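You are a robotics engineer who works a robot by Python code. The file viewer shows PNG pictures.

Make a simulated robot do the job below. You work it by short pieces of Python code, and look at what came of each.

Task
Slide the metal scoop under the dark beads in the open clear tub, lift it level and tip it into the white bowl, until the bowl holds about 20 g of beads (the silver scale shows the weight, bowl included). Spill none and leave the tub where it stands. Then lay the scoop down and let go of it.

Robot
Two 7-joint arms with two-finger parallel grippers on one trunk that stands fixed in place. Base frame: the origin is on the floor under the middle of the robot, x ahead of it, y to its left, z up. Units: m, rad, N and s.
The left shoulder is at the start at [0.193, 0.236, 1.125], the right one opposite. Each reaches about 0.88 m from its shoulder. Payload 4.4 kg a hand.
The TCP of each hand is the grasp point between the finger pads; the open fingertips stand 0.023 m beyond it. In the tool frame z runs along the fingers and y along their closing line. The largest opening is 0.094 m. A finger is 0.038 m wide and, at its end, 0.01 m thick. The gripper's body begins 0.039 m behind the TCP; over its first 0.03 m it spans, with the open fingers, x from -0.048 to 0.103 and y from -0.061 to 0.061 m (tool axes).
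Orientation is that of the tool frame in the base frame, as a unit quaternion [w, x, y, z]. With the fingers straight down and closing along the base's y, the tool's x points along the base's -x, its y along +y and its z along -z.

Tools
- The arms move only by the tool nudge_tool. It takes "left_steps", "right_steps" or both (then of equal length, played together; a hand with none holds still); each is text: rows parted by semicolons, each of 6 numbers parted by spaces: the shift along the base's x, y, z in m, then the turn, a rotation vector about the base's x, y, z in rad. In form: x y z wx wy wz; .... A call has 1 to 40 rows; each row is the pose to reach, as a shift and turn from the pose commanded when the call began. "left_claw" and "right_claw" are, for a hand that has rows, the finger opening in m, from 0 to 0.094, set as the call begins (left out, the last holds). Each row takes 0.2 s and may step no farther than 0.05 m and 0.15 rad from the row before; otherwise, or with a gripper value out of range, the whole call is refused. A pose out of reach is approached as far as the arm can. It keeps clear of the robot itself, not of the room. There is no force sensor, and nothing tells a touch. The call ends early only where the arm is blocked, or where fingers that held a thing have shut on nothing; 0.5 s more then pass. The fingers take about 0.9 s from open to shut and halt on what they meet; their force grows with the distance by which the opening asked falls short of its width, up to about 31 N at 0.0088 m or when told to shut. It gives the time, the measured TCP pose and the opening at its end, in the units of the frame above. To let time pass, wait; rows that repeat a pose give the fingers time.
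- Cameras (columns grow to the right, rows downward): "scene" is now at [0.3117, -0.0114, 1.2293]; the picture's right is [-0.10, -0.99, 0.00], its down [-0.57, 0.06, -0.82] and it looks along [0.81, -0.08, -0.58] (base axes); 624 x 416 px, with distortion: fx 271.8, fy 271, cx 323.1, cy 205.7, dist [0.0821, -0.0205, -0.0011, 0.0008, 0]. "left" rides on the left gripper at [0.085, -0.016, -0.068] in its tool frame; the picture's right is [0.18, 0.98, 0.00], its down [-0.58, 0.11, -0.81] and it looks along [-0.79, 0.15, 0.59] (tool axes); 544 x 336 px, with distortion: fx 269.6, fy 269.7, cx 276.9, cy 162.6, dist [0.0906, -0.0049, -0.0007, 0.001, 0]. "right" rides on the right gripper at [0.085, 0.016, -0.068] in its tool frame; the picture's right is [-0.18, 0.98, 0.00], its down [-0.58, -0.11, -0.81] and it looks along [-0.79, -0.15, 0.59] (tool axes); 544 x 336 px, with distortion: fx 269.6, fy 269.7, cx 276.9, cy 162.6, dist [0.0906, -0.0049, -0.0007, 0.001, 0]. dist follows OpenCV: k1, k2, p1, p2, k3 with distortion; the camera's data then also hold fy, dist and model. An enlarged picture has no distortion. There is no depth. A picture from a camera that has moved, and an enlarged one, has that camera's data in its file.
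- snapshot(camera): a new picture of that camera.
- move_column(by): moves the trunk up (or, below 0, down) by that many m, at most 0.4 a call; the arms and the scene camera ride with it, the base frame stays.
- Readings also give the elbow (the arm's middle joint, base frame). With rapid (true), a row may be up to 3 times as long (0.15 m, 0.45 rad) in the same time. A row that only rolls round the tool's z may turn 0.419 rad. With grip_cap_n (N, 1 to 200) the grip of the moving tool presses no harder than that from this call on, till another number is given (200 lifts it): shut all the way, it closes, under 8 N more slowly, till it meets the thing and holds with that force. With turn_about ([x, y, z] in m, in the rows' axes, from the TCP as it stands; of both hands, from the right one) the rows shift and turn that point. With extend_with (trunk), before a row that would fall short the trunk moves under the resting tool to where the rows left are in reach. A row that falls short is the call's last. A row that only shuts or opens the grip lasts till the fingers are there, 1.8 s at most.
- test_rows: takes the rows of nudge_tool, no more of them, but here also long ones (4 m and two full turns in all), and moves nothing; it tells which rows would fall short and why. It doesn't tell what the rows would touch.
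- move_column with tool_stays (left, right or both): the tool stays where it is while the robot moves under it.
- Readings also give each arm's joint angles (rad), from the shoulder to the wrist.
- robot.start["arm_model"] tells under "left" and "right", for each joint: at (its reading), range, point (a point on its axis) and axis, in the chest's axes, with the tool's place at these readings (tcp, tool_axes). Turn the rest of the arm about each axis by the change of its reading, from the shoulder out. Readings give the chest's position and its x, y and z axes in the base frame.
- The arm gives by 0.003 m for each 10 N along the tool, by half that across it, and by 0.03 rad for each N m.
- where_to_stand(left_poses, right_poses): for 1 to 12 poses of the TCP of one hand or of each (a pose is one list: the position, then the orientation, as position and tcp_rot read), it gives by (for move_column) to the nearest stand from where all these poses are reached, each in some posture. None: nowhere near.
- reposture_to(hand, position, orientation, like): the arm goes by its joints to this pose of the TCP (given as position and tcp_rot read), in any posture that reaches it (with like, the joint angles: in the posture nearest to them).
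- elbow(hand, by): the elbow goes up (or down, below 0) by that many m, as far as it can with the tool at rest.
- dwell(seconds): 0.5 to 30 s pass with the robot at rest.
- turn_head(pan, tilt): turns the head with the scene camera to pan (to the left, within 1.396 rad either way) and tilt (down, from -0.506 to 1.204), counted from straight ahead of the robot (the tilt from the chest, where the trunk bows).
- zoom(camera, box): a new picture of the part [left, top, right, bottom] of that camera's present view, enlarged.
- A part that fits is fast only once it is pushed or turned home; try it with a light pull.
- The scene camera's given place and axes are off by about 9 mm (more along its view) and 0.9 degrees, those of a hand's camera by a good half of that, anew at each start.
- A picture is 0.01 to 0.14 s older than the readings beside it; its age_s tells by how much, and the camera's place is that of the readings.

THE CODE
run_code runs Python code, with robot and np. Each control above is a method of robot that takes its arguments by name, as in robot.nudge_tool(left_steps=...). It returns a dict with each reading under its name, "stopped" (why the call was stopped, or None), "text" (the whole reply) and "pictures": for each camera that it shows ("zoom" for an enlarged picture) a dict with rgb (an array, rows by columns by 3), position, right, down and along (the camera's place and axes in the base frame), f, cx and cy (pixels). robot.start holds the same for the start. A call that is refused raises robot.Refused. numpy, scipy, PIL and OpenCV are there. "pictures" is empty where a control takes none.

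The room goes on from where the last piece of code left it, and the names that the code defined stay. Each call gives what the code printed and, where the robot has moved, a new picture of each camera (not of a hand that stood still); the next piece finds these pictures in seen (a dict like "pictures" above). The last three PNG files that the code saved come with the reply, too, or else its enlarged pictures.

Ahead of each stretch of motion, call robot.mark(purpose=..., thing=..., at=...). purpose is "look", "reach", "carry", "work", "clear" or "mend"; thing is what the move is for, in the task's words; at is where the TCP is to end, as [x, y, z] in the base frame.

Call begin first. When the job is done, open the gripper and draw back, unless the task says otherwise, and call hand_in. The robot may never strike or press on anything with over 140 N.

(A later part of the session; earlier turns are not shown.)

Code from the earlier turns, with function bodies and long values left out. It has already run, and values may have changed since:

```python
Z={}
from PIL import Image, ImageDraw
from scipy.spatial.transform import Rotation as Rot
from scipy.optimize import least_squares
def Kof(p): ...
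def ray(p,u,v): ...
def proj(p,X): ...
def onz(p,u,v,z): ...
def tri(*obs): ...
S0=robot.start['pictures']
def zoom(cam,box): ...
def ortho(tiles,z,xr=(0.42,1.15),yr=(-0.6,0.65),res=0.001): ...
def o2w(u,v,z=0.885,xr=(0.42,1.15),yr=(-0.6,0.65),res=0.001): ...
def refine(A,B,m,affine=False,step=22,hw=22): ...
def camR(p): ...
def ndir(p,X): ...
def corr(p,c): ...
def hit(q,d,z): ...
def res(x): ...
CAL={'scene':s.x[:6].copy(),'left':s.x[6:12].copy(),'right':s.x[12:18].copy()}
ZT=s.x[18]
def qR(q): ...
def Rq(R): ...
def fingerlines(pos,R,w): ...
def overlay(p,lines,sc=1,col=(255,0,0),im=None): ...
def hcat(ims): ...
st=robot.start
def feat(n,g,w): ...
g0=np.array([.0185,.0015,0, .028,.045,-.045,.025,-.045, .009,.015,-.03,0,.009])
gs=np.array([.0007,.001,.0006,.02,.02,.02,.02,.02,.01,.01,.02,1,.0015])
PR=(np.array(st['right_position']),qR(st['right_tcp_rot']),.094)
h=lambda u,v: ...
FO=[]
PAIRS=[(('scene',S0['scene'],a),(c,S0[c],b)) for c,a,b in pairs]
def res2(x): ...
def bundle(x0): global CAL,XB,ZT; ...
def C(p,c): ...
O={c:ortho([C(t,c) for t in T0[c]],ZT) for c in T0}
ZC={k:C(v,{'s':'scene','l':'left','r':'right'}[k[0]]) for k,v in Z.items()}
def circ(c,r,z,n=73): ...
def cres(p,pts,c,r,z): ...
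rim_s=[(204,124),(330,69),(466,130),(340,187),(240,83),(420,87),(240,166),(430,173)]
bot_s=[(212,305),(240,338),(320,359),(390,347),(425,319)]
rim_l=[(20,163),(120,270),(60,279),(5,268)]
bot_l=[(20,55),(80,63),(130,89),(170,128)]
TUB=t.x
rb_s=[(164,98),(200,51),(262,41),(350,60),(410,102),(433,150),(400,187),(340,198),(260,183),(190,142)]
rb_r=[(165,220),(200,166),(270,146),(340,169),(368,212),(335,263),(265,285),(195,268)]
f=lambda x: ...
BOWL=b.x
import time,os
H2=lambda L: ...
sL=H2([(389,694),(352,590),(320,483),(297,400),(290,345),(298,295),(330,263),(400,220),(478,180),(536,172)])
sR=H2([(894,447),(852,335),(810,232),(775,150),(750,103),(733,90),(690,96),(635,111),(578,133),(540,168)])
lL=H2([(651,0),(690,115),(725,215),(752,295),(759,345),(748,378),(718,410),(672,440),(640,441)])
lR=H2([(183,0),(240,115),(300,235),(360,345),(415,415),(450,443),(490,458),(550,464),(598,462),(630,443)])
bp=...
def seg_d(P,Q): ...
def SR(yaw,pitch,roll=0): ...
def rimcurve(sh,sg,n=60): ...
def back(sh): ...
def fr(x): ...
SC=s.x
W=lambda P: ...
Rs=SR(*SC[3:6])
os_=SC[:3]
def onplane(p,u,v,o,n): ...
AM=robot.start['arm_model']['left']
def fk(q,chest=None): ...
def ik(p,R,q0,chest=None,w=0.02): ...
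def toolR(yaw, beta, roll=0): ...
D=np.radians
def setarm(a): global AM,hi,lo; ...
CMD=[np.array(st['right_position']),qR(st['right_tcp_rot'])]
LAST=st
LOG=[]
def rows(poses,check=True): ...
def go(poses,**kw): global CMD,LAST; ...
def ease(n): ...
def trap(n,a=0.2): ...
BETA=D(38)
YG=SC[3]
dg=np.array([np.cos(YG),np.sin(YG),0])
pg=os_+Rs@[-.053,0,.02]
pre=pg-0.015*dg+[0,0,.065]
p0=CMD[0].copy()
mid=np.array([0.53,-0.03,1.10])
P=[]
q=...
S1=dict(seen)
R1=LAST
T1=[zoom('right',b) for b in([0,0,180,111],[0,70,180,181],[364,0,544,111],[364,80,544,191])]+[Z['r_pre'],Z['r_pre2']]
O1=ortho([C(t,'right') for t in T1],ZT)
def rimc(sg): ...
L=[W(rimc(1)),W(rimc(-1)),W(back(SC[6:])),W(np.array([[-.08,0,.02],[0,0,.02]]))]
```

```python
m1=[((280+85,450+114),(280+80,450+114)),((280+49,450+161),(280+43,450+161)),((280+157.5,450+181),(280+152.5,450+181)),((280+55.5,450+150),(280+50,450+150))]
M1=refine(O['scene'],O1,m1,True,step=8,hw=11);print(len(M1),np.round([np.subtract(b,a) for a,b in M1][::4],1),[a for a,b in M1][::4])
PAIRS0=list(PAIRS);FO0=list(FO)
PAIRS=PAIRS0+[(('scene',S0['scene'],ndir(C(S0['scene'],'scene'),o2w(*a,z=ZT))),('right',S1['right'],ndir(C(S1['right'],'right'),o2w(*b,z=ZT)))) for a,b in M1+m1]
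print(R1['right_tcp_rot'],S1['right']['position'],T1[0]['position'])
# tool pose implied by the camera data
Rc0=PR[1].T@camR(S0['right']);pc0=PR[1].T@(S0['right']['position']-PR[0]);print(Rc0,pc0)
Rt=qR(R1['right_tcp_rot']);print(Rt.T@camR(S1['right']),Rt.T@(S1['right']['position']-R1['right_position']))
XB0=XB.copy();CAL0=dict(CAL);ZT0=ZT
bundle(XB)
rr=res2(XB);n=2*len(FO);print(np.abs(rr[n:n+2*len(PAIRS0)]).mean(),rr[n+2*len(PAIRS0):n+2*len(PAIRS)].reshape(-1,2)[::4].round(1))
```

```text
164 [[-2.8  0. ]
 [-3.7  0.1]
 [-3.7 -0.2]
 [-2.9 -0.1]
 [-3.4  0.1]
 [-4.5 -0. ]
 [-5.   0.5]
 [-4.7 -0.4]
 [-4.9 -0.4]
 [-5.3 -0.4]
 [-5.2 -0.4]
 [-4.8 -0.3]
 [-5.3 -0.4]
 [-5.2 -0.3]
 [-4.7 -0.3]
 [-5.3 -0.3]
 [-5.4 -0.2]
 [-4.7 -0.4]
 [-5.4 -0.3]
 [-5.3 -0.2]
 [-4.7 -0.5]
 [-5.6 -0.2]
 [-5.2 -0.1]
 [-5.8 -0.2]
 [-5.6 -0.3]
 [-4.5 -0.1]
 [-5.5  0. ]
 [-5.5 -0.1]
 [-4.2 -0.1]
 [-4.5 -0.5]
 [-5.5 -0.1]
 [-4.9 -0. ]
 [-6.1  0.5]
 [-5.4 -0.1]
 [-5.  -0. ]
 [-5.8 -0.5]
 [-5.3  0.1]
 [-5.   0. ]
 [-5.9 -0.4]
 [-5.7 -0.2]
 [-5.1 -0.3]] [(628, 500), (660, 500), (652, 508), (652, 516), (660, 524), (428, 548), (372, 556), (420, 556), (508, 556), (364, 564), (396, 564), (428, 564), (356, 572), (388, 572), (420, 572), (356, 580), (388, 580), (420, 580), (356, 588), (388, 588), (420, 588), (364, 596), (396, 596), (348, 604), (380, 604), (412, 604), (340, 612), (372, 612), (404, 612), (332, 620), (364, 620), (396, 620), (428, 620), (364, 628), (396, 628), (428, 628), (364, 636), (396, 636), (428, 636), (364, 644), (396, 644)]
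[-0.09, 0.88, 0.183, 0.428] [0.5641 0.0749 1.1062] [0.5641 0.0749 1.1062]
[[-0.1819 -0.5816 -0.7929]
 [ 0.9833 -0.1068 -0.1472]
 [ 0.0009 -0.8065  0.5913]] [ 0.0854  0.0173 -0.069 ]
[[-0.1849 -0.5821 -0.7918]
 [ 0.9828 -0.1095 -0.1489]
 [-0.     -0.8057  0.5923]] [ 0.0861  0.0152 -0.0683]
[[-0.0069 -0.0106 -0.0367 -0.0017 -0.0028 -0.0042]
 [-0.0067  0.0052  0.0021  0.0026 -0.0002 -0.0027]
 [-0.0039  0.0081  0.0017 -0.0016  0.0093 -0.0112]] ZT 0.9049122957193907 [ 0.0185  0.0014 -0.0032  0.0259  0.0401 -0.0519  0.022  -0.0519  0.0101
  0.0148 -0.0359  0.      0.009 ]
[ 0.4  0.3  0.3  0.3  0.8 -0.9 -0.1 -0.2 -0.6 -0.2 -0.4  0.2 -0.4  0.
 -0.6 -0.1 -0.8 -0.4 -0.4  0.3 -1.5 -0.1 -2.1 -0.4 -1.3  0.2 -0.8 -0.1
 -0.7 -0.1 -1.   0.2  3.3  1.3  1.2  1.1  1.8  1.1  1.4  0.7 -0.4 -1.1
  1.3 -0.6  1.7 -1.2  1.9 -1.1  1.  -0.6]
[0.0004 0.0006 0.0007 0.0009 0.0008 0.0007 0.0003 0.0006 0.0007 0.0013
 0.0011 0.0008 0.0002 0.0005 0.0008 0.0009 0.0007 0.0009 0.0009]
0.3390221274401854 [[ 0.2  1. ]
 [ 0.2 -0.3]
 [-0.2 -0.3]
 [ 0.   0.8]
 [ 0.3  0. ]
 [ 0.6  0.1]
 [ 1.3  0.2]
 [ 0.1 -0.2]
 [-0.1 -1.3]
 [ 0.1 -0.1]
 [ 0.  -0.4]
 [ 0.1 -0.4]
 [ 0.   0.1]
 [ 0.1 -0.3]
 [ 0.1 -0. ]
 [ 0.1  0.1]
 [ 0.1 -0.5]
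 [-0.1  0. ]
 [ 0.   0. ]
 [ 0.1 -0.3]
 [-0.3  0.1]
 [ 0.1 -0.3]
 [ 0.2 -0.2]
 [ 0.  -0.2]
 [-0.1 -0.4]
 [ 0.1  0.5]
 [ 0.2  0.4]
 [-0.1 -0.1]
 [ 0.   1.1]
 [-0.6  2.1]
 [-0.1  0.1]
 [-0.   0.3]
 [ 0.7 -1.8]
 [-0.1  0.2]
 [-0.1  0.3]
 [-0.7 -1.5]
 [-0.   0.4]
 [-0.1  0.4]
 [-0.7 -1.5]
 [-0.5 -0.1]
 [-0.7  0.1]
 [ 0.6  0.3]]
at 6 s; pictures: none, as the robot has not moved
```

```python
def key(c,p): return (c,)+tuple(np.round(p['position'],4))
def bundle2(verbose=True):
    global CAL,ZT,XB,NU,GG
    keys=sorted({key(c,p) for c,p,*_ in FO}|{key(c,p) for AB in PAIRS for c,p,_ in AB});pk=sorted({id(f[2]) for f in FO})
    nk=len(keys);n0=19+len(g0)
    groups={}
    for A,B in PAIRS: groups.setdefault((key(*A[:2]),key(*B[:2])),[]).append((A,B))
    G=[(v[0][0][:2],np.array([a[2] for a,b in v]),v[0][1][:2],np.array([b[2] for a,b in v])) for v in groups.values()]
    def f(x):
        Cc={'scene':x[:6],'left':x[6:12],'right':x[12:18]};g=x[19:n0];nu=x[n0:n0+6*nk].reshape(-1,6);pn=x[n0+6*nk:].reshape(-1,6)
        cc=lambda c,p:corr(p,Cc[c]+nu[keys.index(key(c,p))])
        def H(cp,d):
            q=cc(*cp);r=d@camR(q).T;return q['position']+r*((x[18]-q['position'][2])/r[:,2])[:,None]
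        r=[]
        for c,p,P,n,uv,sg in FO:
            e=pn[pk.index(id(P))];r.append((proj(cc(c,p),P[0]+e[:3]+Rot.from_rotvec(e[3:]).apply(P[1]@feat(n,g,P[2])))[0]-uv)/sg)
        for a,da,b,db in G: r.append(((H(a,da)-H(b,db))[:,:2]/0.0006).ravel())
        r+=[x[:6]/[.008,.008,.025,.012,.012,.012],x[6:12]/[.004,.004,.008,.006,.006,.006],x[12:18]/[.004,.004,.008,.006,.006,.006],(g-g0)/gs,(nu/([.0005]*3+[.002]*3)).ravel(),(pn/([.0007]*3+[.002]*3)).ravel()]
        return np.concatenate(r)
    s=least_squares(f,np.r_[XB0,np.zeros(6*nk+6*len(pk))],loss='soft_l1',f_scale=2.5,x_scale=0.01)
    CAL={'scene':s.x[:6].copy(),'left':s.x[6:12].copy(),'right':s.x[12:18].copy()};ZT=s.x[18];GG=s.x[19:n0]
    NU={k:v for k,v in zip(keys,s.x[n0:n0+6*nk].reshape(-1,6))}
    print(s.x[:18].reshape(3,6),'ZT',ZT,GG);print(keys);print(s.x[n0:].reshape(-1,6));print(s.fun[:2*len(FO)].round(1));print(np.sqrt(np.diag(np.linalg.inv(s.jac.T@s.jac)))[:19])
bundle2()
def C(p,c): return corr(p,CAL[c]+NU.get(key(c,p),0))
ZC={k:C(v,{'s':'scene','l':'left','r':'right'}[k[0]]) for k,v in Z.items()}
print('cornerL',tri((ZC['s_sc2'],*h(309,303)),(ZC['r_pre'],*h(172,277))))
print('cornerR',tri((ZC['s_sc2'],*h(849,43)),(ZC['r_pre'],*h(875,113))))
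print('root top',tri((ZC['s_sc2'],*h(632,184)),(ZC['r_pre'],*h(555,215))))
print('notch',tri((ZC['s_scoop'],260,84),(ZC['l_scoop'],314,222)))
```

```text
[[-0.0074 -0.0082 -0.0331 -0.0009 -0.0016 -0.0044]
 [-0.006   0.0027  0.0062  0.0015 -0.0023 -0.0035]
 [-0.0013  0.0049  0.0054 -0.0049  0.0045 -0.0112]] ZT 0.9009581688043643 [ 0.0181  0.0006 -0.0002  0.0263  0.0388 -0.0478  0.0213 -0.0478  0.01
  0.015  -0.0322  0.      0.0095]
[('left', np.float64(0.4765), np.float64(0.2045), np.float64(1.267)), ('right', np.float64(0.3606), np.float64(-0.1972), np.float64(1.2122)), ('right', np.float64(0.5641), np.float64(0.0749), np.float64(1.1062)), ('scene', np.float64(0.3117), np.float64(-0.0114), np.float64(1.2293))]
[[-0.0001  0.      0.      0.0002 -0.0003 -0.0004]
 [-0.0004 -0.0002  0.0001  0.0002  0.0005 -0.    ]
 [ 0.0004  0.0003 -0.     -0.0007 -0.     -0.001 ]
 [-0.     -0.     -0.     -0.     -0.     -0.0001]
 [ 0.0001  0.0023 -0.     -0.0005 -0.0001  0.0001]
 [ 0.0004  0.0002  0.0004 -0.0005 -0.     -0.0005]]
[-0.   0.3  0.   0.2  0.9 -0.7  0.  -0.1 -0.1 -0.4 -0.1  0.   0.   0.1
 -0.1  0.1  0.  -0.2  0.4  0.3 -0.  -0.4 -0.8 -0.5 -0.2 -0.  -0.1 -0.2
 -0.2 -0.  -0.2  0.4  0.3 -0.1 -0.2  0.1  0.3  0.2 -0.  -0.1 -0.6 -0.8
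  0.   0.1  0.1 -0.2  0.2 -0.   0.3  0. ]
[0.0008 0.0008 0.001  0.0022 0.0024 0.0023 0.0008 0.0009 0.001  0.0023
 0.0024 0.0023 0.0006 0.0007 0.0009 0.0018 0.0017 0.002  0.0011]
cornerL (array([0.6059, 0.1511, 0.9276]), [0.0002, 0.0002])
cornerR (array([0.632 , 0.0873, 0.9407]), [0.0002, 0.0002])
root top (array([0.6207, 0.1146, 0.9294]), [0.0001, 0.0001])
notch (array([0.7431, 0.164 , 0.9062]), [0.0004, 0.0004])
at 6 s; pictures: none, as the robot has not moved
```

```python
from scipy.interpolate import PchipInterpolator
PHK=np.radians([90,80,70,60,50,40,30,20,10,0])
def rimcurve(sh,sg,n=46):
    a,d,tap=sh[:3];uk=np.r_[sh[3:12],sh[11]+.0005]
    ph=np.linspace(np.pi/2,0,n);u=PchipInterpolator(PHK[::-1],uk[::-1])(ph)
    u=np.r_[0,u];ph=np.r_[np.pi/2,ph]
    return np.stack([u,sg*a*(1+tap*u/.13)*np.sin(ph),d*(1-np.cos(ph))],1)
rL=H2([(172,270),(152,140),(133,2)]);rR=H2([(875,100),(874,50),(874,2)]);rb=H2([(172,277),(225,303),(305,323),(400,332),(465,329),(632,301),(720,272),(785,241),(843,192),(868,153),(875,113)])
hs=H2([(568,250),(594,350),(606,430),(618,530),(640,620),(660,680),(685,720),(730,746),(780,752),(830,722),(850,680),(858,625),(846,570),(815,485),(770,400),(722,305),(700,228)])
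hr1=H2([(456,268),(467,340),(476,450),(474,560),(471,660),(631,245),(628,340),(630,450),(645,560),(661,660)])
hr2=H2([(470,160),(467,270),(470,380),(478,470),(497,520),(545,561),(590,569),(630,561),(670,525),(686,480),(690,380),(683,270),(668,160)])
HU=np.array([0,-.012,-.025,-.04,-.055,-.068,-.076])
def hres(p,pts,o,R,hp):
    w0,sl,ue=hp[:3];uu=np.linspace(0,1,80);u=uu*ue;rad=PchipInterpolator(HU/HU[-1],hp[3:])(uu)
    Cn=o+np.stack([u,0*u,w0-sl*u],1)@R.T;out=[]
    for uv in pts:
        c,r=ray(p,*uv);out.append((np.linalg.norm(np.cross(Cn-c,r),axis=1)-rad).min()/0.0003)
    return np.array(out)
uk0=np.array([.03,.07,.09,.103,.112,.119,.124,.128,.131])
def fr(x):
    o=x[:3];R=SR(*x[3:6]);sh=x[6:18];W=lambda P:o+P@R.T
    l,r_,b=W(rimcurve(sh,1)),W(rimcurve(sh,-1)),W(back(sh))
    r=[seg_d(sL[:-1],proj(ZC['s_sc1'],l)),seg_d(sR[:-1],proj(ZC['s_sc1'],r_)),seg_d(lL[:-1],proj(ZC['l_scoop'],l)),seg_d(lR[:-1],proj(ZC['l_scoop'],r_)),seg_d(bp,proj(ZC['s_sc2'],b)),
       seg_d(rL,proj(ZC['r_pre'],l))/1.5,seg_d(rR,proj(ZC['r_pre'],r_))/1.5,seg_d(rb,proj(ZC['r_pre'],b))/1.5]
    r.append((proj(ZC['s_sc2'],b[[-1,0]])-bp[[0,-1]]).ravel());r.append((proj(ZC['r_pre'],b[[-1,0]])-rb[[0,-1]]).ravel()/1.5)
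    r+=[hres(ZC['s_sc2'],hs,o,R,x[18:]),hres(ZC['r_pre'],hr1,o,R,x[18:]),hres(ZC['r_pre2'],hr2,o,R,x[18:])]
    r.append((sh[3:]-uk0)/.02)
    return np.concatenate(r)
x0=np.r_[.62,.115,ZT,.39,-.05,-.19,.035,.0345,0,uk0,.02,0,-.076,.009,.008,.008,.01,.011,.011,.01]
s=least_squares(fr,x0,x_scale=0.01,loss='soft_l1')
print(s.x,np.abs(s.fun).mean(),np.abs(s.fun).max());print(np.sqrt(np.diag(np.linalg.inv(s.jac.T@s.jac))));SC=s.x;SH=SC[6:18];HP=SC[18:]
os_=SC[:3];Rs=SR(*SC[3:6]);W=lambda P:os_+np.array(P)@Rs.T
for u in(0,-.03,-.055,-.08):print(u,W([u,0,HP[0]-HP[1]*u]))
print(rimcurve(SH,1,10))
```

```text
[ 0.6218  0.114   0.9017  0.4    -0.0255 -0.1834  0.0351  0.0331  0.1266
  0.0543  0.0835  0.0999  0.1112  0.1179  0.126   0.13    0.1069  0.1437
  0.0176  0.1333 -0.0845  0.0088  0.0079  0.0084  0.0099  0.0113  0.0106
 -0.0035] 0.7380876536109455 4.678286907880914
[0.0003 0.0001 0.0004 0.0015 0.0059 0.0041 0.0001 0.0004 0.0114 0.0072
 0.003  0.0013 0.001  0.0008 0.0018 0.001  0.0172 0.0052 0.0008 0.012
 0.0009 0.0002 0.0002 0.0002 0.0002 0.0002 0.0003 0.0126]
0 [0.6202 0.1168 0.9191]
-0.03 [0.5922 0.1058 0.9223]
-0.055 [0.5688 0.0966 0.9249]
-0.08 [0.5455 0.0874 0.9275]
[[0.     0.0351 0.0331]
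 [0.0543 0.037  0.0331]
 [0.0835 0.0374 0.0274]
 [0.0999 0.0362 0.0218]
 [0.1112 0.0337 0.0166]
 [0.1179 0.03   0.0118]
 [0.126  0.0253 0.0078]
 [0.13   0.0198 0.0044]
 [0.1069 0.0133 0.002 ]
 [0.1437 0.0069 0.0005]
 [0.1442 0.     0.    ]]
at 6 s; pictures: none, as the robot has not moved
```

```python
YG=0.377
pg=W([-.053,0,HP[0]+HP[1]*.053]);pg[2]=0.9350;pg[1]-=0.0008
robot.mark(purpose='reach',thing='metal scoop',at=[float(v) for v in pg])
r=robot.elbow(hand='right',by=0.09);print(r['text'])
def line(P0,P1,ss):
    rv=Rot.from_matrix(P1[1]@P0[1].T).as_rotvec()
    return [(P0[0]+(P1[0]-P0[0])*s_,Rot.from_rotvec(rv*s_).as_matrix()@P0[1]) for s_ in ss]
if r['right_elbow'][2]>1.15:
    r=go(line(CMD,(pg,toolR(YG,BETA)),ease(6)))
```

```text
t: 6.8
left_position: [0.562, 0.2204, 1.1974]
left_tcp_rot: [-0.001, 0.0, 1.0, 0.0]
left_width: 0.094
left_joint angles: [1.902, 1.332, -0.724, 2.018, 2.002, -2.009, 1.269]
left_elbow: [0.4435, 0.5078, 1.2007]
right_position: [0.5587, 0.0892, 0.9961]
right_tcp_rot: [-0.09, 0.88, 0.183, 0.428]
right_width: 0.0599
right_joint angles: [2.075, 0.653, -1.501, 2.243, -2.494, 1.48, 1.768]
right_elbow: [0.5669, -0.2774, 1.1661]
trunk travel left (down, up): [-0.126, 0.262]
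chest position: [0.145, 0.0001, 1.1178]
chest axes: [[0.8975, -0.0001, -0.441], [0.0, 1.0, -0.0001], [0.441, 0.0001, 0.8975]]
head pan, tilt: [-0.103, 0.616]
6 rows, max step [0.0154 0.0079]
t: 8.4
left_position: [0.5615, 0.2204, 1.1983]
left_tcp_rot: [0.0, 0.0, 1.0, 0.0]
left_width: 0.094
left_joint angles: [1.906, 1.332, -0.724, 2.018, 2.004, -2.011, 1.269]
left_elbow: [0.4434, 0.5063, 1.202]
right_position: [0.5698, 0.0957, 0.9343]
right_tcp_rot: [-0.083, 0.882, 0.172, 0.431]
right_width: 0.0599
right_joint angles: [1.986, 0.59, -1.588, 2.164, -2.634, 1.468, 1.81]
right_elbow: [0.5673, -0.2652, 1.1239]
right joints allow a turn about the tool's z of: [1.571, -3.142]
trunk travel left (down, up): [-0.126, 0.262]
chest position: [0.145, 0.0, 1.1177]
chest axes: [[0.8973, 0.0, -0.4414], [0.0, 1.0, 0.0], [0.4414, 0.0, 0.8973]]
head pan, tilt: [-0.103, 0.616]
err [-0.0009 -0.0008 -0.0007] [-0.0013 -0.0017  0.0073]
at 8 s; pictures: scene, right
```

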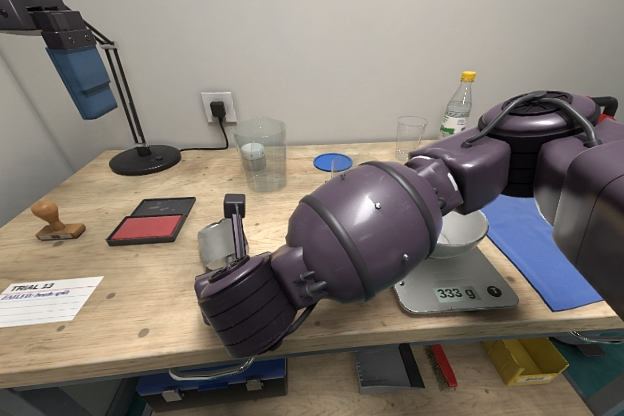

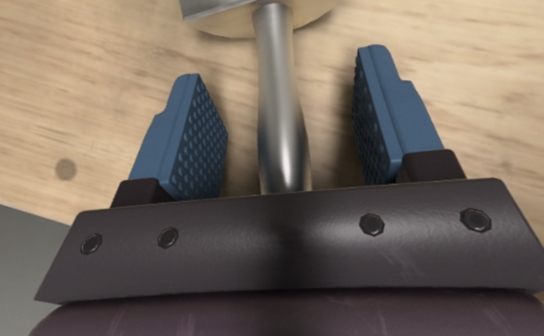

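```python
Z['r_g0']=zoom('right',[170,0,370,123]);S2=dict(seen);R2=LAST
r=go([tuple(CMD)],right_claw=0.0)
Z['r_g1']=zoom('right',[170,0,370,123])
L=[W(rimcurve(SH,1)),W(rimcurve(SH,-1)),W(back(SH)),W(back(SH)[[0,-1]]),W([[0,0,HP[0]],[-.08,0,HP[0]+.08*HP[1]]])]
hcat([overlay(C(Z['r_g0'],'right'),L),overlay(C(Z['r_g1'],'right'),L)]).save('a.png')
```

```text
1 rows, max step [0 0]
t: 9.6
left_position: [0.5617, 0.2203, 1.1979]
left_tcp_rot: [0.0, 0.0, 1.0, 0.0]
left_width: 0.094
left_joint angles: [1.904, 1.332, -0.724, 2.018, 2.004, -2.011, 1.269]
left_elbow: [0.4442, 0.5074, 1.2017]
right_position: [0.5699, 0.0955, 0.9341]
right_tcp_rot: [-0.083, 0.882, 0.17, 0.432]
right_width: 0.0216
right_joint angles: [1.984, 0.588, -1.588, 2.164, -2.632, 1.473, 1.812]
right_elbow: [0.5673, -0.2652, 1.1239]
right joints allow a turn about the tool's z of: [1.571, -3.142]
trunk travel left (down, up): [-0.126, 0.262]
chest position: [0.1451, 0.0, 1.1176]
chest axes: [[0.8972, 0.0, -0.4416], [0.0, 1.0, 0.0], [0.4416, 0.0, 0.8972]]
head pan, tilt: [-0.103, 0.616]
err [-0.0008 -0.001  -0.0009] [ 0.0008 -0.0032  0.0036]
at 10 s; pictures: scene, right, a.png
```

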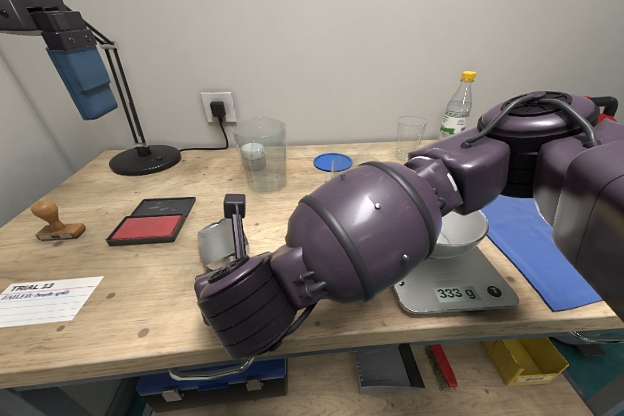

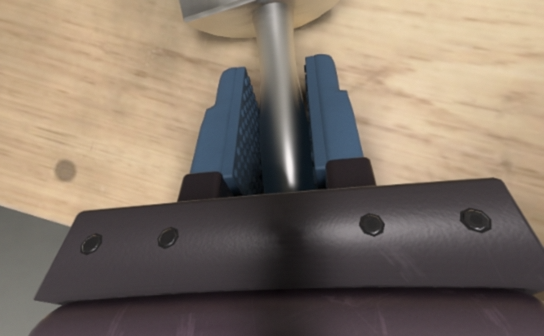

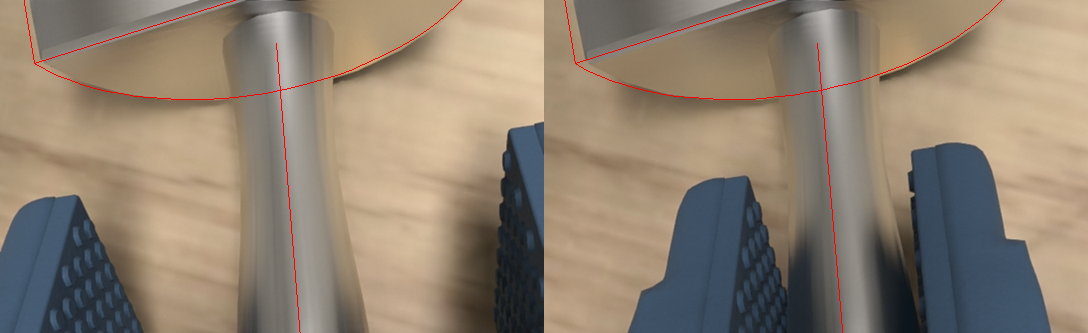

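```python
Gp,GR=np.array(LAST['right_position']),qR(LAST['right_tcp_rot']);GCMD=[CMD[0].copy(),CMD[1].copy()]
Rts=GR.T@Rs;o_t=GR.T@(os_-Gp);LT=0.133
def pose(tip,yaw,pit,roll=0):
    R=SR(D(yaw),D(pit),D(roll))@Rts.T;return np.array(tip)-R@(o_t+Rts@[LT,0,0]),R
def scoop_of(P): return P[0]+P[1]@o_t,P[1]@Rts
def bez(Ps,t):
    Ps=[np.array(p,float) for p in Ps]
    while len(Ps)>1: Ps=[(1-t)*a+t*b for a,b in zip(Ps[:-1],Ps[1:])]
    return Ps[0]
f=lambda x:np.array(cres(ZC['s_tub'],rim_s,x[:2],x[2],x[3])+cres(ZC['s_tub'],bot_s,x[:2],x[4],ZT+.001)+cres(ZC['l_tub'],rim_l,x[:2],x[2],x[3])+cres(ZC['l_tub'],bot_l,x[:2],x[4],ZT+.001))
TUB=least_squares(f,TUB).x;print('tub',TUB)
f=lambda x:np.array(cres(ZC['s_bowl'],rb_s,x[:2],x[2],x[3])+cres(ZC['r_bowl'],rb_r,x[:2],x[2],x[3]))
BOWL=least_squares(f,BOWL).x;print('bowl',BOWL)
YT=48;dT=np.array([np.cos(D(YT)),np.sin(D(YT)),0]);cT=np.r_[TUB[:2],ZT]
o,R=scoop_of(CMD);tip0=o+R@[LT,0,0];e0=np.degrees(Rot.from_matrix(R).as_euler('ZYX'))
tip1=cT-0.012*dT+[0,0,.105];e1=np.array([YT,52,0])
P=[]
for s_ in trap(20,.25):
    tip=bez([tip0,tip0+[0,0,.12],tip1+[-.03,.09,.05],tip1],s_);k=s_*s_*(3-2*s_)
    P.append(pose(tip,*(e0+(e1-e0)*k)));print(tip,P[-1][0])
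tr=robot.test_rows(right_steps=rows(P))['text'];print(tr)
if 'every row' in tr:
    robot.mark(purpose='carry',thing='metal scoop',at=[float(v) for v in P[-1][0]]);r=go(P)
```

```text
tub [ 0.8127 -0.1256  0.0543  0.989   0.0485]
bowl [ 0.6291 -0.2197  0.0751  0.9849]
[0.7452 0.1661 0.9078] [0.5707 0.0965 0.9374]
[0.7453 0.1657 0.9148] [0.5709 0.0959 0.9448]
[0.7456 0.1639 0.9261] [0.5716 0.0936 0.9575]
[0.7462 0.1594 0.9408] [0.5736 0.0875 0.9759]
[0.7476 0.1501 0.958 ] [0.5778 0.0754 1.0005]
[0.7497 0.1359 0.9749] [0.5849 0.0574 1.0284]
[0.7524 0.1182 0.9895] [0.5945 0.0357 1.0561]
[0.7557 0.0975 1.0018] [0.6066 0.0114 1.0828]
[0.7595 0.0744 1.0118] [ 0.6211 -0.0141  1.1078]
[0.7637 0.0495 1.0194] [ 0.6375 -0.0399  1.1303]
[0.7683 0.0235 1.0249] [ 0.6552 -0.0652  1.1495]
[ 0.7733 -0.0032  1.028 ] [ 0.6733 -0.0895  1.1649]
[ 0.7786 -0.0299  1.029 ] [ 0.691  -0.1126  1.1763]
[ 0.7841 -0.056   1.0277] [ 0.7076 -0.1343  1.1833]
[ 0.7898 -0.081   1.0242] [ 0.7224 -0.1549  1.186 ]
[ 0.7951 -0.102   1.0192] [ 0.7336 -0.1726  1.1848]
[ 0.7993 -0.1171  1.0141] [ 0.7408 -0.1859  1.1815]
[ 0.8022 -0.1271  1.0098] [ 0.7449 -0.1952  1.1779]
[ 0.804  -0.1327  1.0069] [ 0.747  -0.2007  1.1752]
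[ 0.8046 -0.1346  1.006 ] [ 0.7476 -0.2025  1.1743]
20 rows, max step [0.0386 0.1009]
every row is in reach
20 rows, max step [0.0386 0.1009]
t: 13.9
left_position: [0.5618, 0.2203, 1.198]
left_tcp_rot: [0.0, 0.0, 1.0, 0.0]
left_width: 0.094
left_joint angles: [1.902, 1.332, -0.724, 2.018, 2.002, -2.009, 1.269]
left_elbow: [0.4435, 0.5055, 1.2041]
right_position: [0.7479, -0.2024, 1.1732]
right_tcp_rot: [-0.041, 0.94, 0.336, -0.031]
right_width: 0.0219
right_joint angles: [2.199, 1.103, -1.312, 1.34, -1.21, 1.824, 0.101]
right_elbow: [0.5015, -0.423, 1.2457]
right joints allow a turn about the tool's z of: [2.967, -3.142]
trunk travel left (down, up): [-0.126, 0.262]
chest position: [0.1448, 0.0, 1.1182]
chest axes: [[0.898, 0.0, -0.44], [0.0, 1.0, 0.0], [0.44, 0.0, 0.898]]
head pan, tilt: [-0.103, 0.616]
err [ 0.0003  0.0001 -0.0011] [0.0017 0.0005 0.0034]
at 14 s; pictures: scene, right
```

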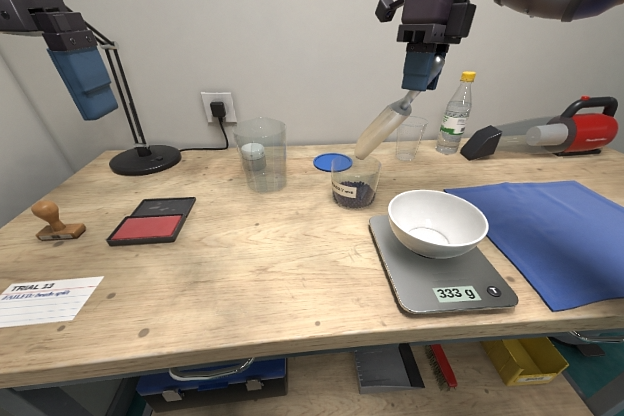

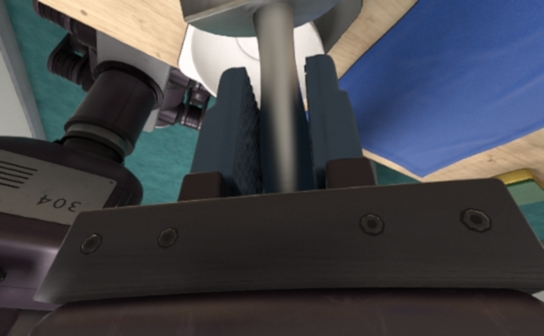

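```python
def meas(r=None):
    r=r or LAST;return np.array(r['right_position']),qR(r['right_tcp_rot'])
def slines(P=None):
    o,R=scoop_of(P or meas());W=lambda X:o+np.array(X)@R.T
    return [W(rimcurve(SH,1)),W(rimcurve(SH,-1)),W(back(SH)),W(back(SH)[[0,-1]]),W([[0,0,HP[0]],[-.08,0,HP[0]+.08*HP[1]]]),W([[0,0,0],[LT,0,0]])]
def tlines(): return [circ(TUB[:2],TUB[2],TUB[3]),circ(TUB[:2],TUB[4],ZT+.001)]
R3=LAST
Z['r_g2']=zoom('right',[170,0,370,123]);Z['s_ab']=zoom('scene',[320,85,440,165]);Z['s_ab2']=zoom('scene',[325,125,400,175]);Z['l_ab']=zoom('left',[0,90,160,189])
L=slines()+tlines()
hcat([overlay(C(Z['r_g2'],'right'),L),overlay(C(Z['l_ab'],'left'),L)]).save('a.png')
overlay(C(Z['s_ab'],'scene'),L,2).save('b.png');overlay(C(Z['s_ab'],'scene'),[],2).save('c.png')
```

```text
at 14 s; pictures: a.png, b.png, c.png
```

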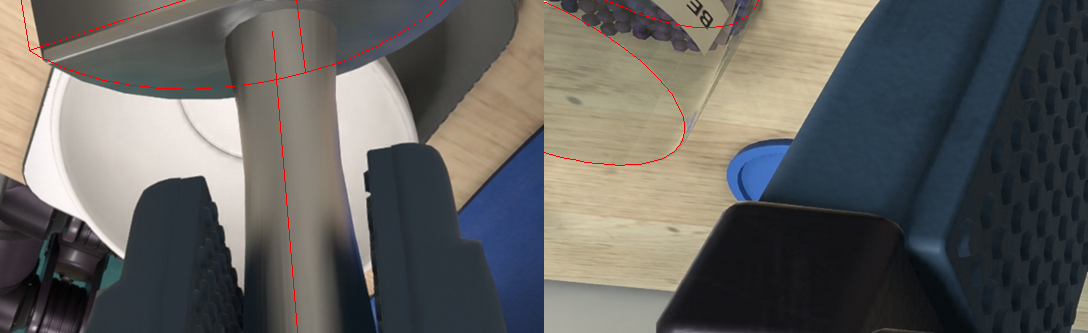

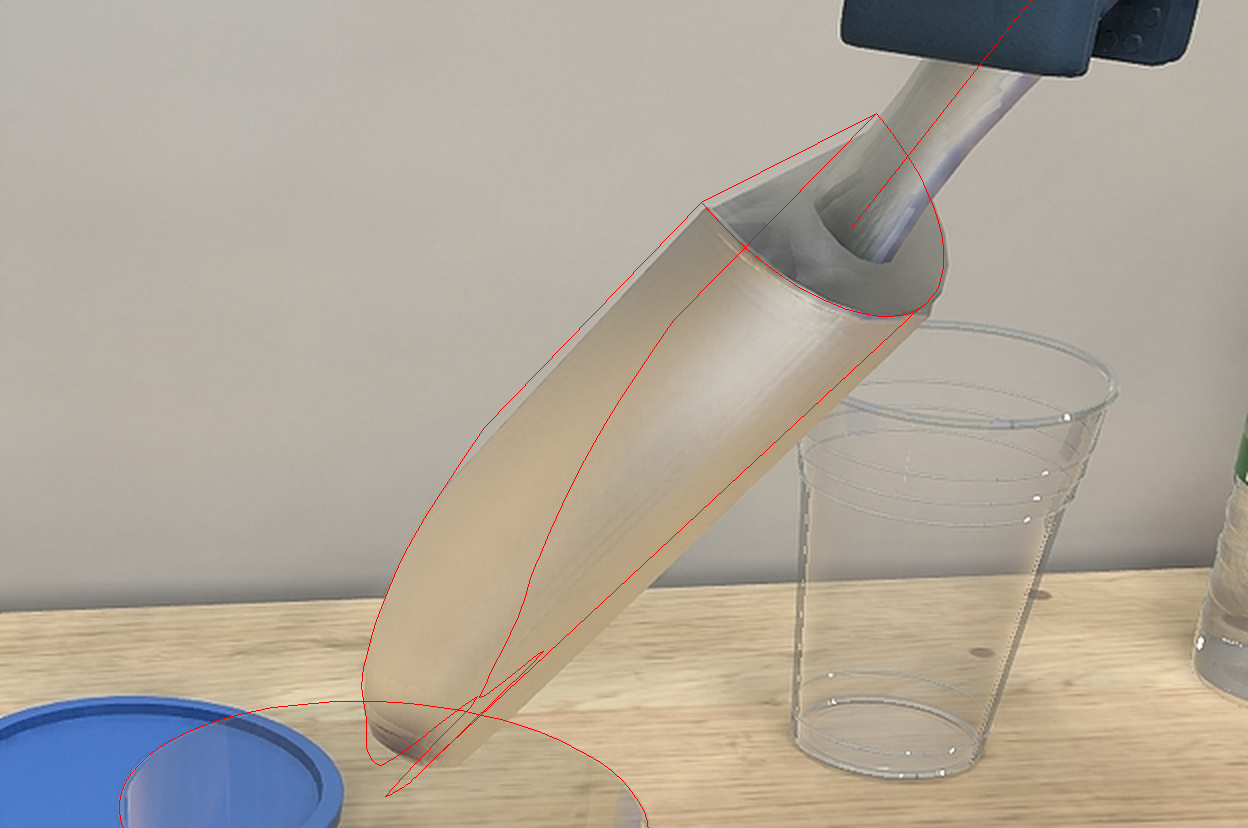

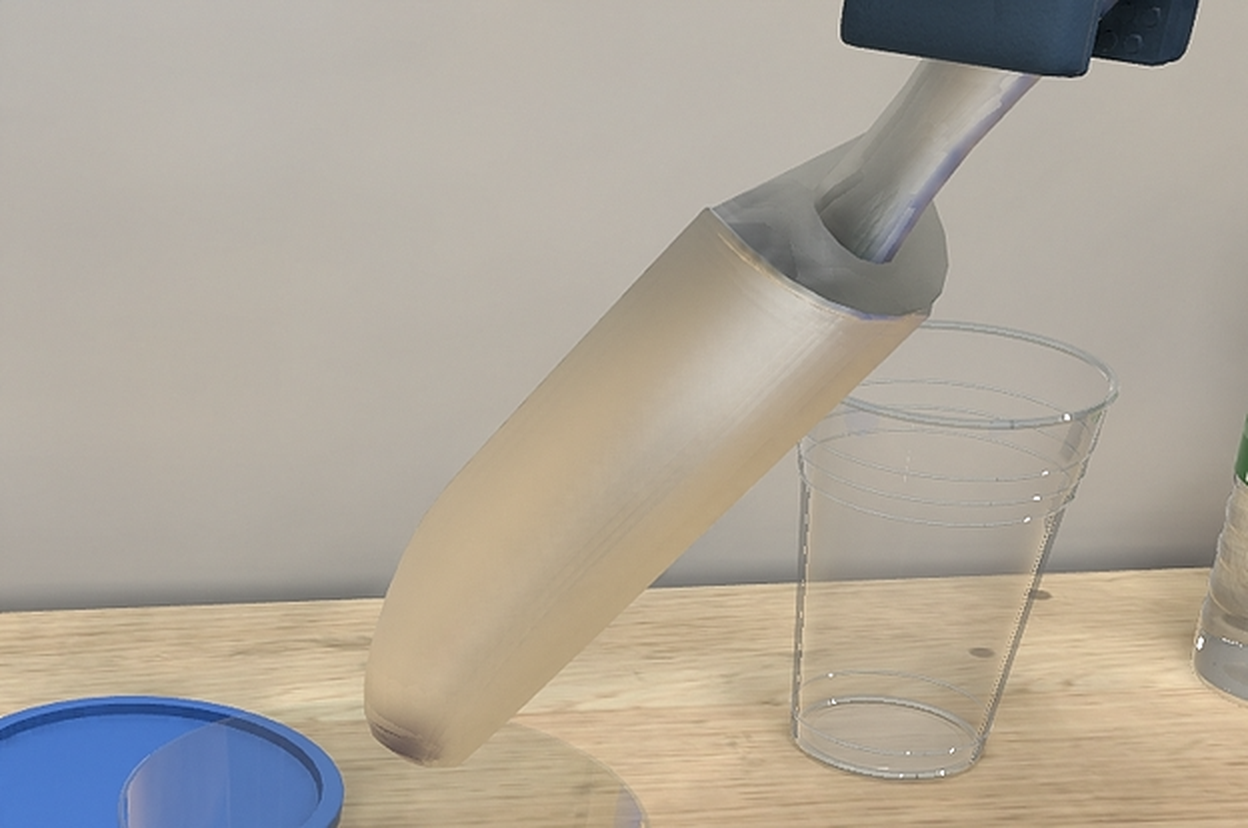

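```python
aL=H2([(708,208),(650,268),(580,343),(510,418),(450,483),(420,523),(395,572),(374,625),(364,675),(365,712),(372,735)])
aS=H2([(390,751),(410,762),(430,767),(455,765),(475,750),(510,720),(570,663),(650,586),(740,500),(840,404),(930,315)])
aB=H2([(708,208),(745,247),(795,282),(835,302),(868,315),(900,318),(930,311),(942,292),(948,264),(944,232),(934,202)])
def prof(sh,n=40):
    # rim as (u,half width,depth) through control points
    a0,d0=sh[:2];K=np.vstack([[0,a0,d0],sh[2:].reshape(-1,3)])
    t=np.arange(len(K));return PchipInterpolator(t,K)(np.linspace(0,len(K)-1,n))
K0=np.array([[.035,.035,.032],[.07,.035,.031],[.09,.035,.026],[.11,.033,.017],[.124,.025,.009],[.130,.016,.005],[.133,.007,.003]])
def rim2(sh,sg): return prof(sh)*[1,sg,1]
def surf(sh,n=29,m=25):
    K=prof(sh,n);ph=np.linspace(-np.pi/2,np.pi/2,m)
    return np.stack([K[:,0,None]+0*ph,K[:,1,None]*np.sin(ph),K[:,2,None]*(1-np.cos(ph))],-1)
ZC['s_ab']=C(Z['s_ab'],'scene');oA,RA=scoop_of(meas(R3))
from scipy.spatial import ConvexHull
def fr2(x):
    o=x[:3];R=SR(*x[3:6]);sh=x[12:];W=lambda P:o+P@R.T
    R2=Rot.from_rotvec(x[9:12]).as_matrix()@RA;W2=lambda P:oA+x[6:9]+P@R2.T
    l,r_,b=rim2(sh,1),rim2(sh,-1),back(sh)
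    r=[seg_d(sL[:-1],proj(ZC['s_sc1'],W(l))),seg_d(sR[:-1],proj(ZC['s_sc1'],W(r_))),seg_d(lL[:-1],proj(ZC['l_scoop'],W(l))),seg_d(lR[:-1],proj(ZC['l_scoop'],W(r_))),seg_d(bp,proj(ZC['s_sc2'],W(b))),
       seg_d(rL,proj(ZC['r_pre'],W(l[:12])))/1.5,seg_d(rR,proj(ZC['r_pre'],W(r_[:12])))/1.5,seg_d(rb,proj(ZC['r_pre'],W(b)))/1.5]
    r.append((proj(ZC['s_sc2'],W(b)[[-1,0]])-bp[[0,-1]]).ravel());r.append((proj(ZC['r_pre'],W(b)[[-1,0]])-rb[[0,-1]]).ravel()/1.5)
    ends=W(np.array([l[-1],r_[-1]]))
    r.append((proj(ZC['s_sc1'],ends)-[sL[-2],sR[-2]]).ravel()/2);r.append((proj(ZC['l_scoop'],ends)-[lL[-2],lR[-2]]).ravel()/2)
    uv=proj(ZC['s_ab'],W2(surf(sh).reshape(-1,3)));hv=ConvexHull(uv).vertices;hull=uv[np.r_[hv,hv[0]]]
    r+=[seg_d(aL,proj(ZC['s_ab'],W2(l))),seg_d(aS,hull),seg_d(aB,proj(ZC['s_ab'],W2(b))),proj(ZC['s_ab'],W2(b))[-1]-aB[0]]
    r+=[((sh[2:].reshape(-1,3)-K0)/[.002,.004,.004]).ravel(),x[6:9]/.0008,x[9:12]/.006]
    return np.concatenate(r)
s=least_squares(fr2,np.r_[SC[:6],np.zeros(6),.035,.033,K0.ravel()],x_scale=0.01,loss='soft_l1',f_scale=1.5)
print(s.x[:12],s.x[12:14],s.x[14:].reshape(-1,3),np.abs(s.fun).mean(),np.abs(s.fun).max());S2X=s.x;SH=s.x[12:]
oA2=oA+s.x[6:9];RA2=Rot.from_rotvec(s.x[9:12]).as_matrix()@RA
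print('in-hand from table fit',GR.T@(s.x[:3]-Gp),GR.T@(s.x[:3]+SR(*s.x[3:6])@[.133,0,0]-Gp))
p3,Rr3=meas(R3);print('in-hand from side',Rr3.T@(oA2-p3),Rr3.T@(oA2+RA2@[.133,0,0]-p3), np.degrees(Rot.from_matrix(RA2).as_euler('ZYX')),oA2+RA2@[.133,0,0])
def smodel(o,R):
    W=lambda X:o+np.array(X)@R.T;S=surf(SH)
    return [W(rim2(SH,1)),W(rim2(SH,-1)),W(back(SH)),W(back(SH)[[0,-1]]),W(S[-1]),W(S[:,12])]
overlay(ZC['s_ab'],smodel(oA2,RA2),2).save('b.png')
L=smodel(s.x[:3],SR(*s.x[3:6]));hcat([overlay(ZC['s_sc1'],L),overlay(ZC['l_scoop'],L)]).save('a.png')
hcat([Image.fromarray(Z['r_g1']['rgb']),Image.fromarray(Z['r_g2']['rgb'])]).save('c.png')
```

```text
[ 0.6215  0.1138  0.902   0.3953  0.0017 -0.1875 -0.0005 -0.001  -0.0005
 -0.0057  0.0307 -0.0052] [0.0351 0.0325] [[0.0349 0.0367 0.0329]
 [0.0693 0.0372 0.0328]
 [0.0905 0.0368 0.0283]
 [0.1102 0.0341 0.0196]
 [0.1236 0.0237 0.0125]
 [0.1288 0.0133 0.0105]
 [0.1309 0.0084 0.0088]] 0.5911745885039139 5.115774551087415
in-hand from table fit [0.0082 0.0022 0.0629] [0.0895 0.0002 0.1681]
in-hand from side [0.0072 0.0026 0.0639] [ 0.0886 -0.0009  0.169 ] [49.4659 53.3485  1.9698] [ 0.8012 -0.1359  1.0025]
at 14 s; pictures: b.png, a.png, c.png
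```

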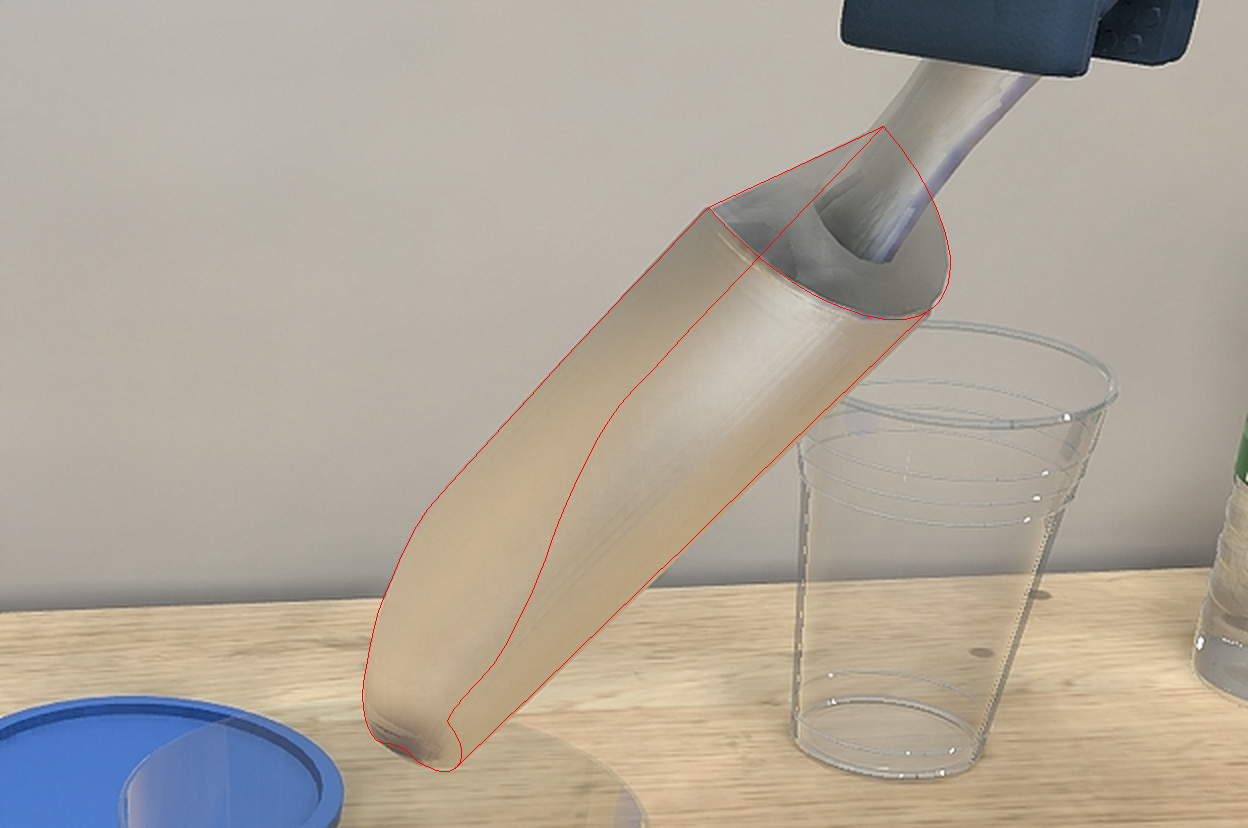

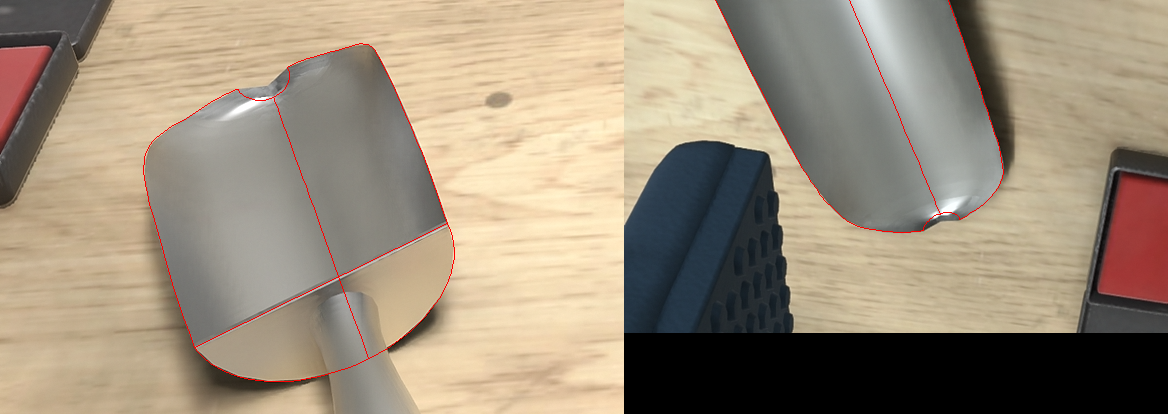

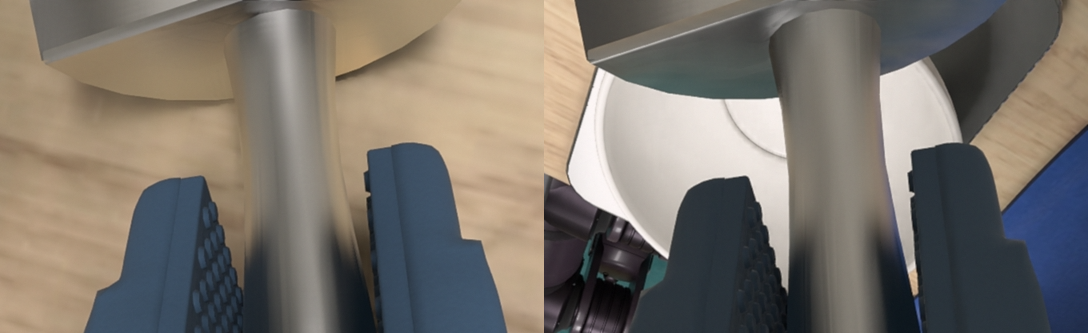

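```python
Ra=GR.T@SR(*S2X[3:6]);Rb=Rr3.T@RA2
Rts=Rot.from_matrix([Ra,Rb]).mean().as_matrix();o_t=(GR.T@(S2X[:3]-Gp)+Rr3.T@(oA2-p3))/2;LT=0.131
print(Rot.from_matrix(Ra.T@Rb).as_rotvec(),o_t)
def oncyl(p,u,v,c,rad,far=True):
    o,r=ray(p,u,v);a=r[:2]@r[:2];b=2*r[:2]@(o[:2]-c);cc=(o[:2]-c)@(o[:2]-c)-rad**2;dd=max(b*b-4*a*cc,0)
    return o+r*(-b+(1 if far else -1)*np.sqrt(dd))/(2*a)
for uv in[(390,278),(447,272),(500,263),(548,283),(625,276),(677,283),(722,266),(775,284),(832,313),(876,334),(890,368)]:
    print(oncyl(ZC['s_tub2'],*h(*uv),TUB[:2],.045)[2]-ZT,end=' ')
print()
for uv in[(540,728),(600,737),(662,735),(720,726),(455,712)]:
    X=onz(ZC['s_tub2'],*h(*uv),ZT+.0055);print(np.linalg.norm(X[:2]-TUB[:2]),end=' ')
SP=surf(SH,57,31).reshape(-1,3)
HT=TUB[3]-ZT
def rin(z): return TUB[4]-.001+(TUB[2]-TUB[4])*z/HT
def local(s,z,pit,roll=0,lat=0,yaw=0):
    R=SR(D(yaw),D(pit),D(roll));return np.array([s,lat,z])-R@[LT,0,0],R
def clear(*a):
    o,R=local(*a);X=o+SP@R.T;m=X[:,2]<HT+.001;g=rin(X[:,2])-np.hypot(X[:,0],X[:,1])
    n=m&(X[:,0]<0);f_=m&(X[:,0]>=0)
    return np.array([g[n].min() if n.any() else 1,g[f_].min() if f_.any() else 1,X[:,2].min()])
print()
for pit in(85,80,75,70,65,60,55,50,47,45,43):
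    ss=[s_ for s_ in np.arange(-.05,.05,.001) if clear(s_,.004,pit)[0]>.004 and clear(s_,.004,pit)[1]>0.001]
    print(pit,(round(min(ss),3),round(max(ss),3)) if ss else None)
import shutil;print(shutil.which('gcc'),shutil.which('cc'))
```

```text
[ 0.0199 -0.0029  0.0116] [0.0077 0.0024 0.0634]
0.018585824524938288 0.017253021895461185 0.017414271994173447 0.013913412925928959 0.015308491494821497 0.01522462063124852 0.019034302739264874 0.018566416133158237 0.017662454198907107 0.01810825896686452 0.014750797103286195 
0.044614883789861746 0.045320774110249415 0.04492444355378997 0.04426862164723014 0.04493955915868492 
85 (np.float64(-0.041), np.float64(0.006))
80 (np.float64(-0.034), np.float64(0.012))
75 (np.float64(-0.026), np.float64(0.016))
70 (np.float64(-0.019), np.float64(0.02))
65 (np.float64(-0.01), np.float64(0.024))
60 (np.float64(-0.001), np.float64(0.027))
55 (np.float64(0.009), np.float64(0.03))
50 (np.float64(0.021), np.float64(0.033))
47 (np.float64(0.029), np.float64(0.034))
45 (np.float64(0.035), np.float64(0.035))
43 None
None None
at 14 s; pictures: none, as the robot has not moved
```

```python
from scipy.spatial import cKDTree
dense=np.vstack([surf(SH,400,240).reshape(-1,3),np.array([[0,v,w] for v in np.arange(-.035,.035,.0006) for w in np.arange(0,.0325,.0006) if (v/.035)**2+((w-.0325)/.0325)**2<1])])
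g_lo=np.array([-.008,-.046,-.008]);gn=(148,93,50)
Gd=np.stack(np.meshgrid(*[g_lo[i]+.001*np.arange(gn[i]) for i in range(3)],indexing='ij'),-1)
t0=time.time();dd,ii=cKDTree(dense).query(Gd.reshape(-1,3),distance_upper_bound=.007);ii[~np.isfinite(dd)]=0
NP_=dense[ii].reshape(*gn,3);NP_[~np.isfinite(dd).reshape(gn)]=1;np.save('np.npy',NP_.astype(np.float32));print(time.time()-t0)
open('dem.py','w').write('''
import numpy as np
from scipy.spatial import cKDTree
from scipy.spatial.transform import Rotation as Rot, Slerp
NP_=np.load('np.npy').astype(float);g_lo=np.array([-.008,-.046,-.008]);gn=np.array(NP_.shape[:3])
r=.0035;m=.0003;I=.4*m*r*r;k=120.;c=.12;dt=2.5e-4
def cr(a,b): return np.stack([a[:,1]*b[:,2]-a[:,2]*b[:,1],a[:,2]*b[:,0]-a[:,0]*b[:,2],a[:,0]*b[:,1]-a[:,1]*b[:,0]],1)
def nrm(a): return np.sqrt(np.einsum('ij,ij->i',a,a))
def run(X,ts,os_,Rs,mu=.35,mr=.04,rec=0.2):
    X=X.copy();N=len(X);V=np.zeros((N+3,3));Wv=np.zeros((N+3,3));Hs=np.zeros((N*(N+3),3));last=np.full(N*(N+3),-5)
    T=np.arange(0,ts[-1],dt);O=np.stack([np.interp(T,ts,os_[:,i]) for i in range(3)],1);RR=Slerp(ts,Rot.from_matrix(Rs))(T).as_matrix()
    out=[];Ft=[];fa=np.zeros(3);nr=int(rec/dt)
    for s in range(len(T)-1):
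        if s%16==0:
            pr=cKDTree(X).query_pairs(2*r+.0012,output_type='ndarray');pi,pj=pr[:,0],pr[:,1]
        d=X[pi]-X[pj];l=nrm(d);q=l<2*r;i0,j0=pi[q],pj[q];n0=d[q]/l[q,None];o0=2*r-l[q]
        i1=np.nonzero(X[:,2]<r+.002)[0];n1=np.zeros((len(i1),3));n1[:,2]=1;o1=r+.002-X[i1,2]
        rho=np.hypot(X[:,0],X[:,1]);ow=rho+r-(.048+.062*X[:,2]);i2=np.nonzero((ow>0)&(X[:,2]<.088))[0];n2=-X[i2]/rho[i2,None];n2[:,2]=.062;o2=ow[i2]
        L=(X-O[s])@RR[s];ix=np.rint((L-g_lo)*1000).astype(int);i3=np.nonzero(((ix>=0)&(ix<gn)).all(1))[0];a=ix[i3];p=NP_[a[:,0],a[:,1],a[:,2]]
        e=g_lo+a*.001-p;e/=nrm(e)[:,None]+1e-9;o3=r+.0005-np.einsum('ij,ij->i',L[i3]-p,e);q=o3>0;i3=i3[q];o3=o3[q];n3=e[q]@RR[s].T
        vs=(O[s+1]-O[s]+p[q]@(RR[s+1]-RR[s]).T)/dt
        i=np.concatenate([i0,i1,i2,i3]);j=np.concatenate([j0,np.full(len(i1),N),np.full(len(i2),N+1),np.full(len(i3),N+2)]);n=np.concatenate([n0,n1,n2,n3]);ov=np.concatenate([o0,o1,o2,o3])
        v=V[i]-V[j]-r*cr(Wv[i]+Wv[j],n)
        if len(i3): v[-len(i3):]-=vs
        vn=np.einsum('ij,ij->i',v,n);vt=v-vn[:,None]*n;fn=np.maximum(k*ov*(1+(ov/.0012)**2)-c*vn,0)
        id_=i*(N+3)+j;hh=Hs[id_]*(last[id_]==s-1)[:,None];hh-=np.einsum('ij,ij->i',hh,n)[:,None]*n;hh+=vt*dt
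        hh*=np.minimum(1,mu*fn/(.3*k*nrm(hh)+1e-12))[:,None];ft=-.3*k*hh-.2*c*vt;ft*=np.minimum(1,mu*fn/(nrm(ft)+1e-12))[:,None];Hs[id_]=hh;last[id_]=s
        f=fn[:,None]*n+ft;tq=-r*cr(n,ft)
        F=np.stack([np.bincount(i,f[:,a],N+3)-np.bincount(j,f[:,a],N+3) for a in range(3)],1);Q=np.stack([np.bincount(i,tq[:,a],N+3)+np.bincount(j,tq[:,a],N+3) for a in range(3)],1)
        fs=np.bincount(i,fn,N+3)+np.bincount(j,fn,N+3)
        V[:N]+=F[:N]/m*dt;V[:N,2]-=9.81*dt;Wv[:N]+=Q[:N]/I*dt;Wv*=np.maximum(0,1-mr*r*fs/I*dt/(nrm(Wv)+1e-9))[:,None];X+=V[:N]*dt
        fa+=F[N]+F[N+1]
        if s%nr==nr-1: out.append((X.copy(),O[s],RR[s]));Ft.append(fa/nr);fa=np.zeros(3)
    return X,out,np.array(Ft)
''')
import importlib,sys;sys.path.insert(0,'.');import dem;importlib.reload(dem)
rng=np.random.default_rng(0);X=[]
while len(X)<385:
    p=np.r_[rng.uniform(-.044,.044,2),rng.uniform(.006,.045)]
    if np.hypot(*p[:2])<.044 and (not X or np.linalg.norm(np.array(X)-p,axis=1).min()>.007): X.append(p)
t0=time.time();X0,_,_=dem.run(np.array(X),[0,.8],np.array([[0,0,1.],[0,0,1]]),[np.eye(3)]*2);print(time.time()-t0,np.sort(X0[:,2])[[-1,-20,-60,-120]])
```

```text
3.5564560890197754
2.7987983226776123 [0.0222 0.019  0.0165 0.0145]
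at 14 s; pictures: none, as the robot has not moved
```

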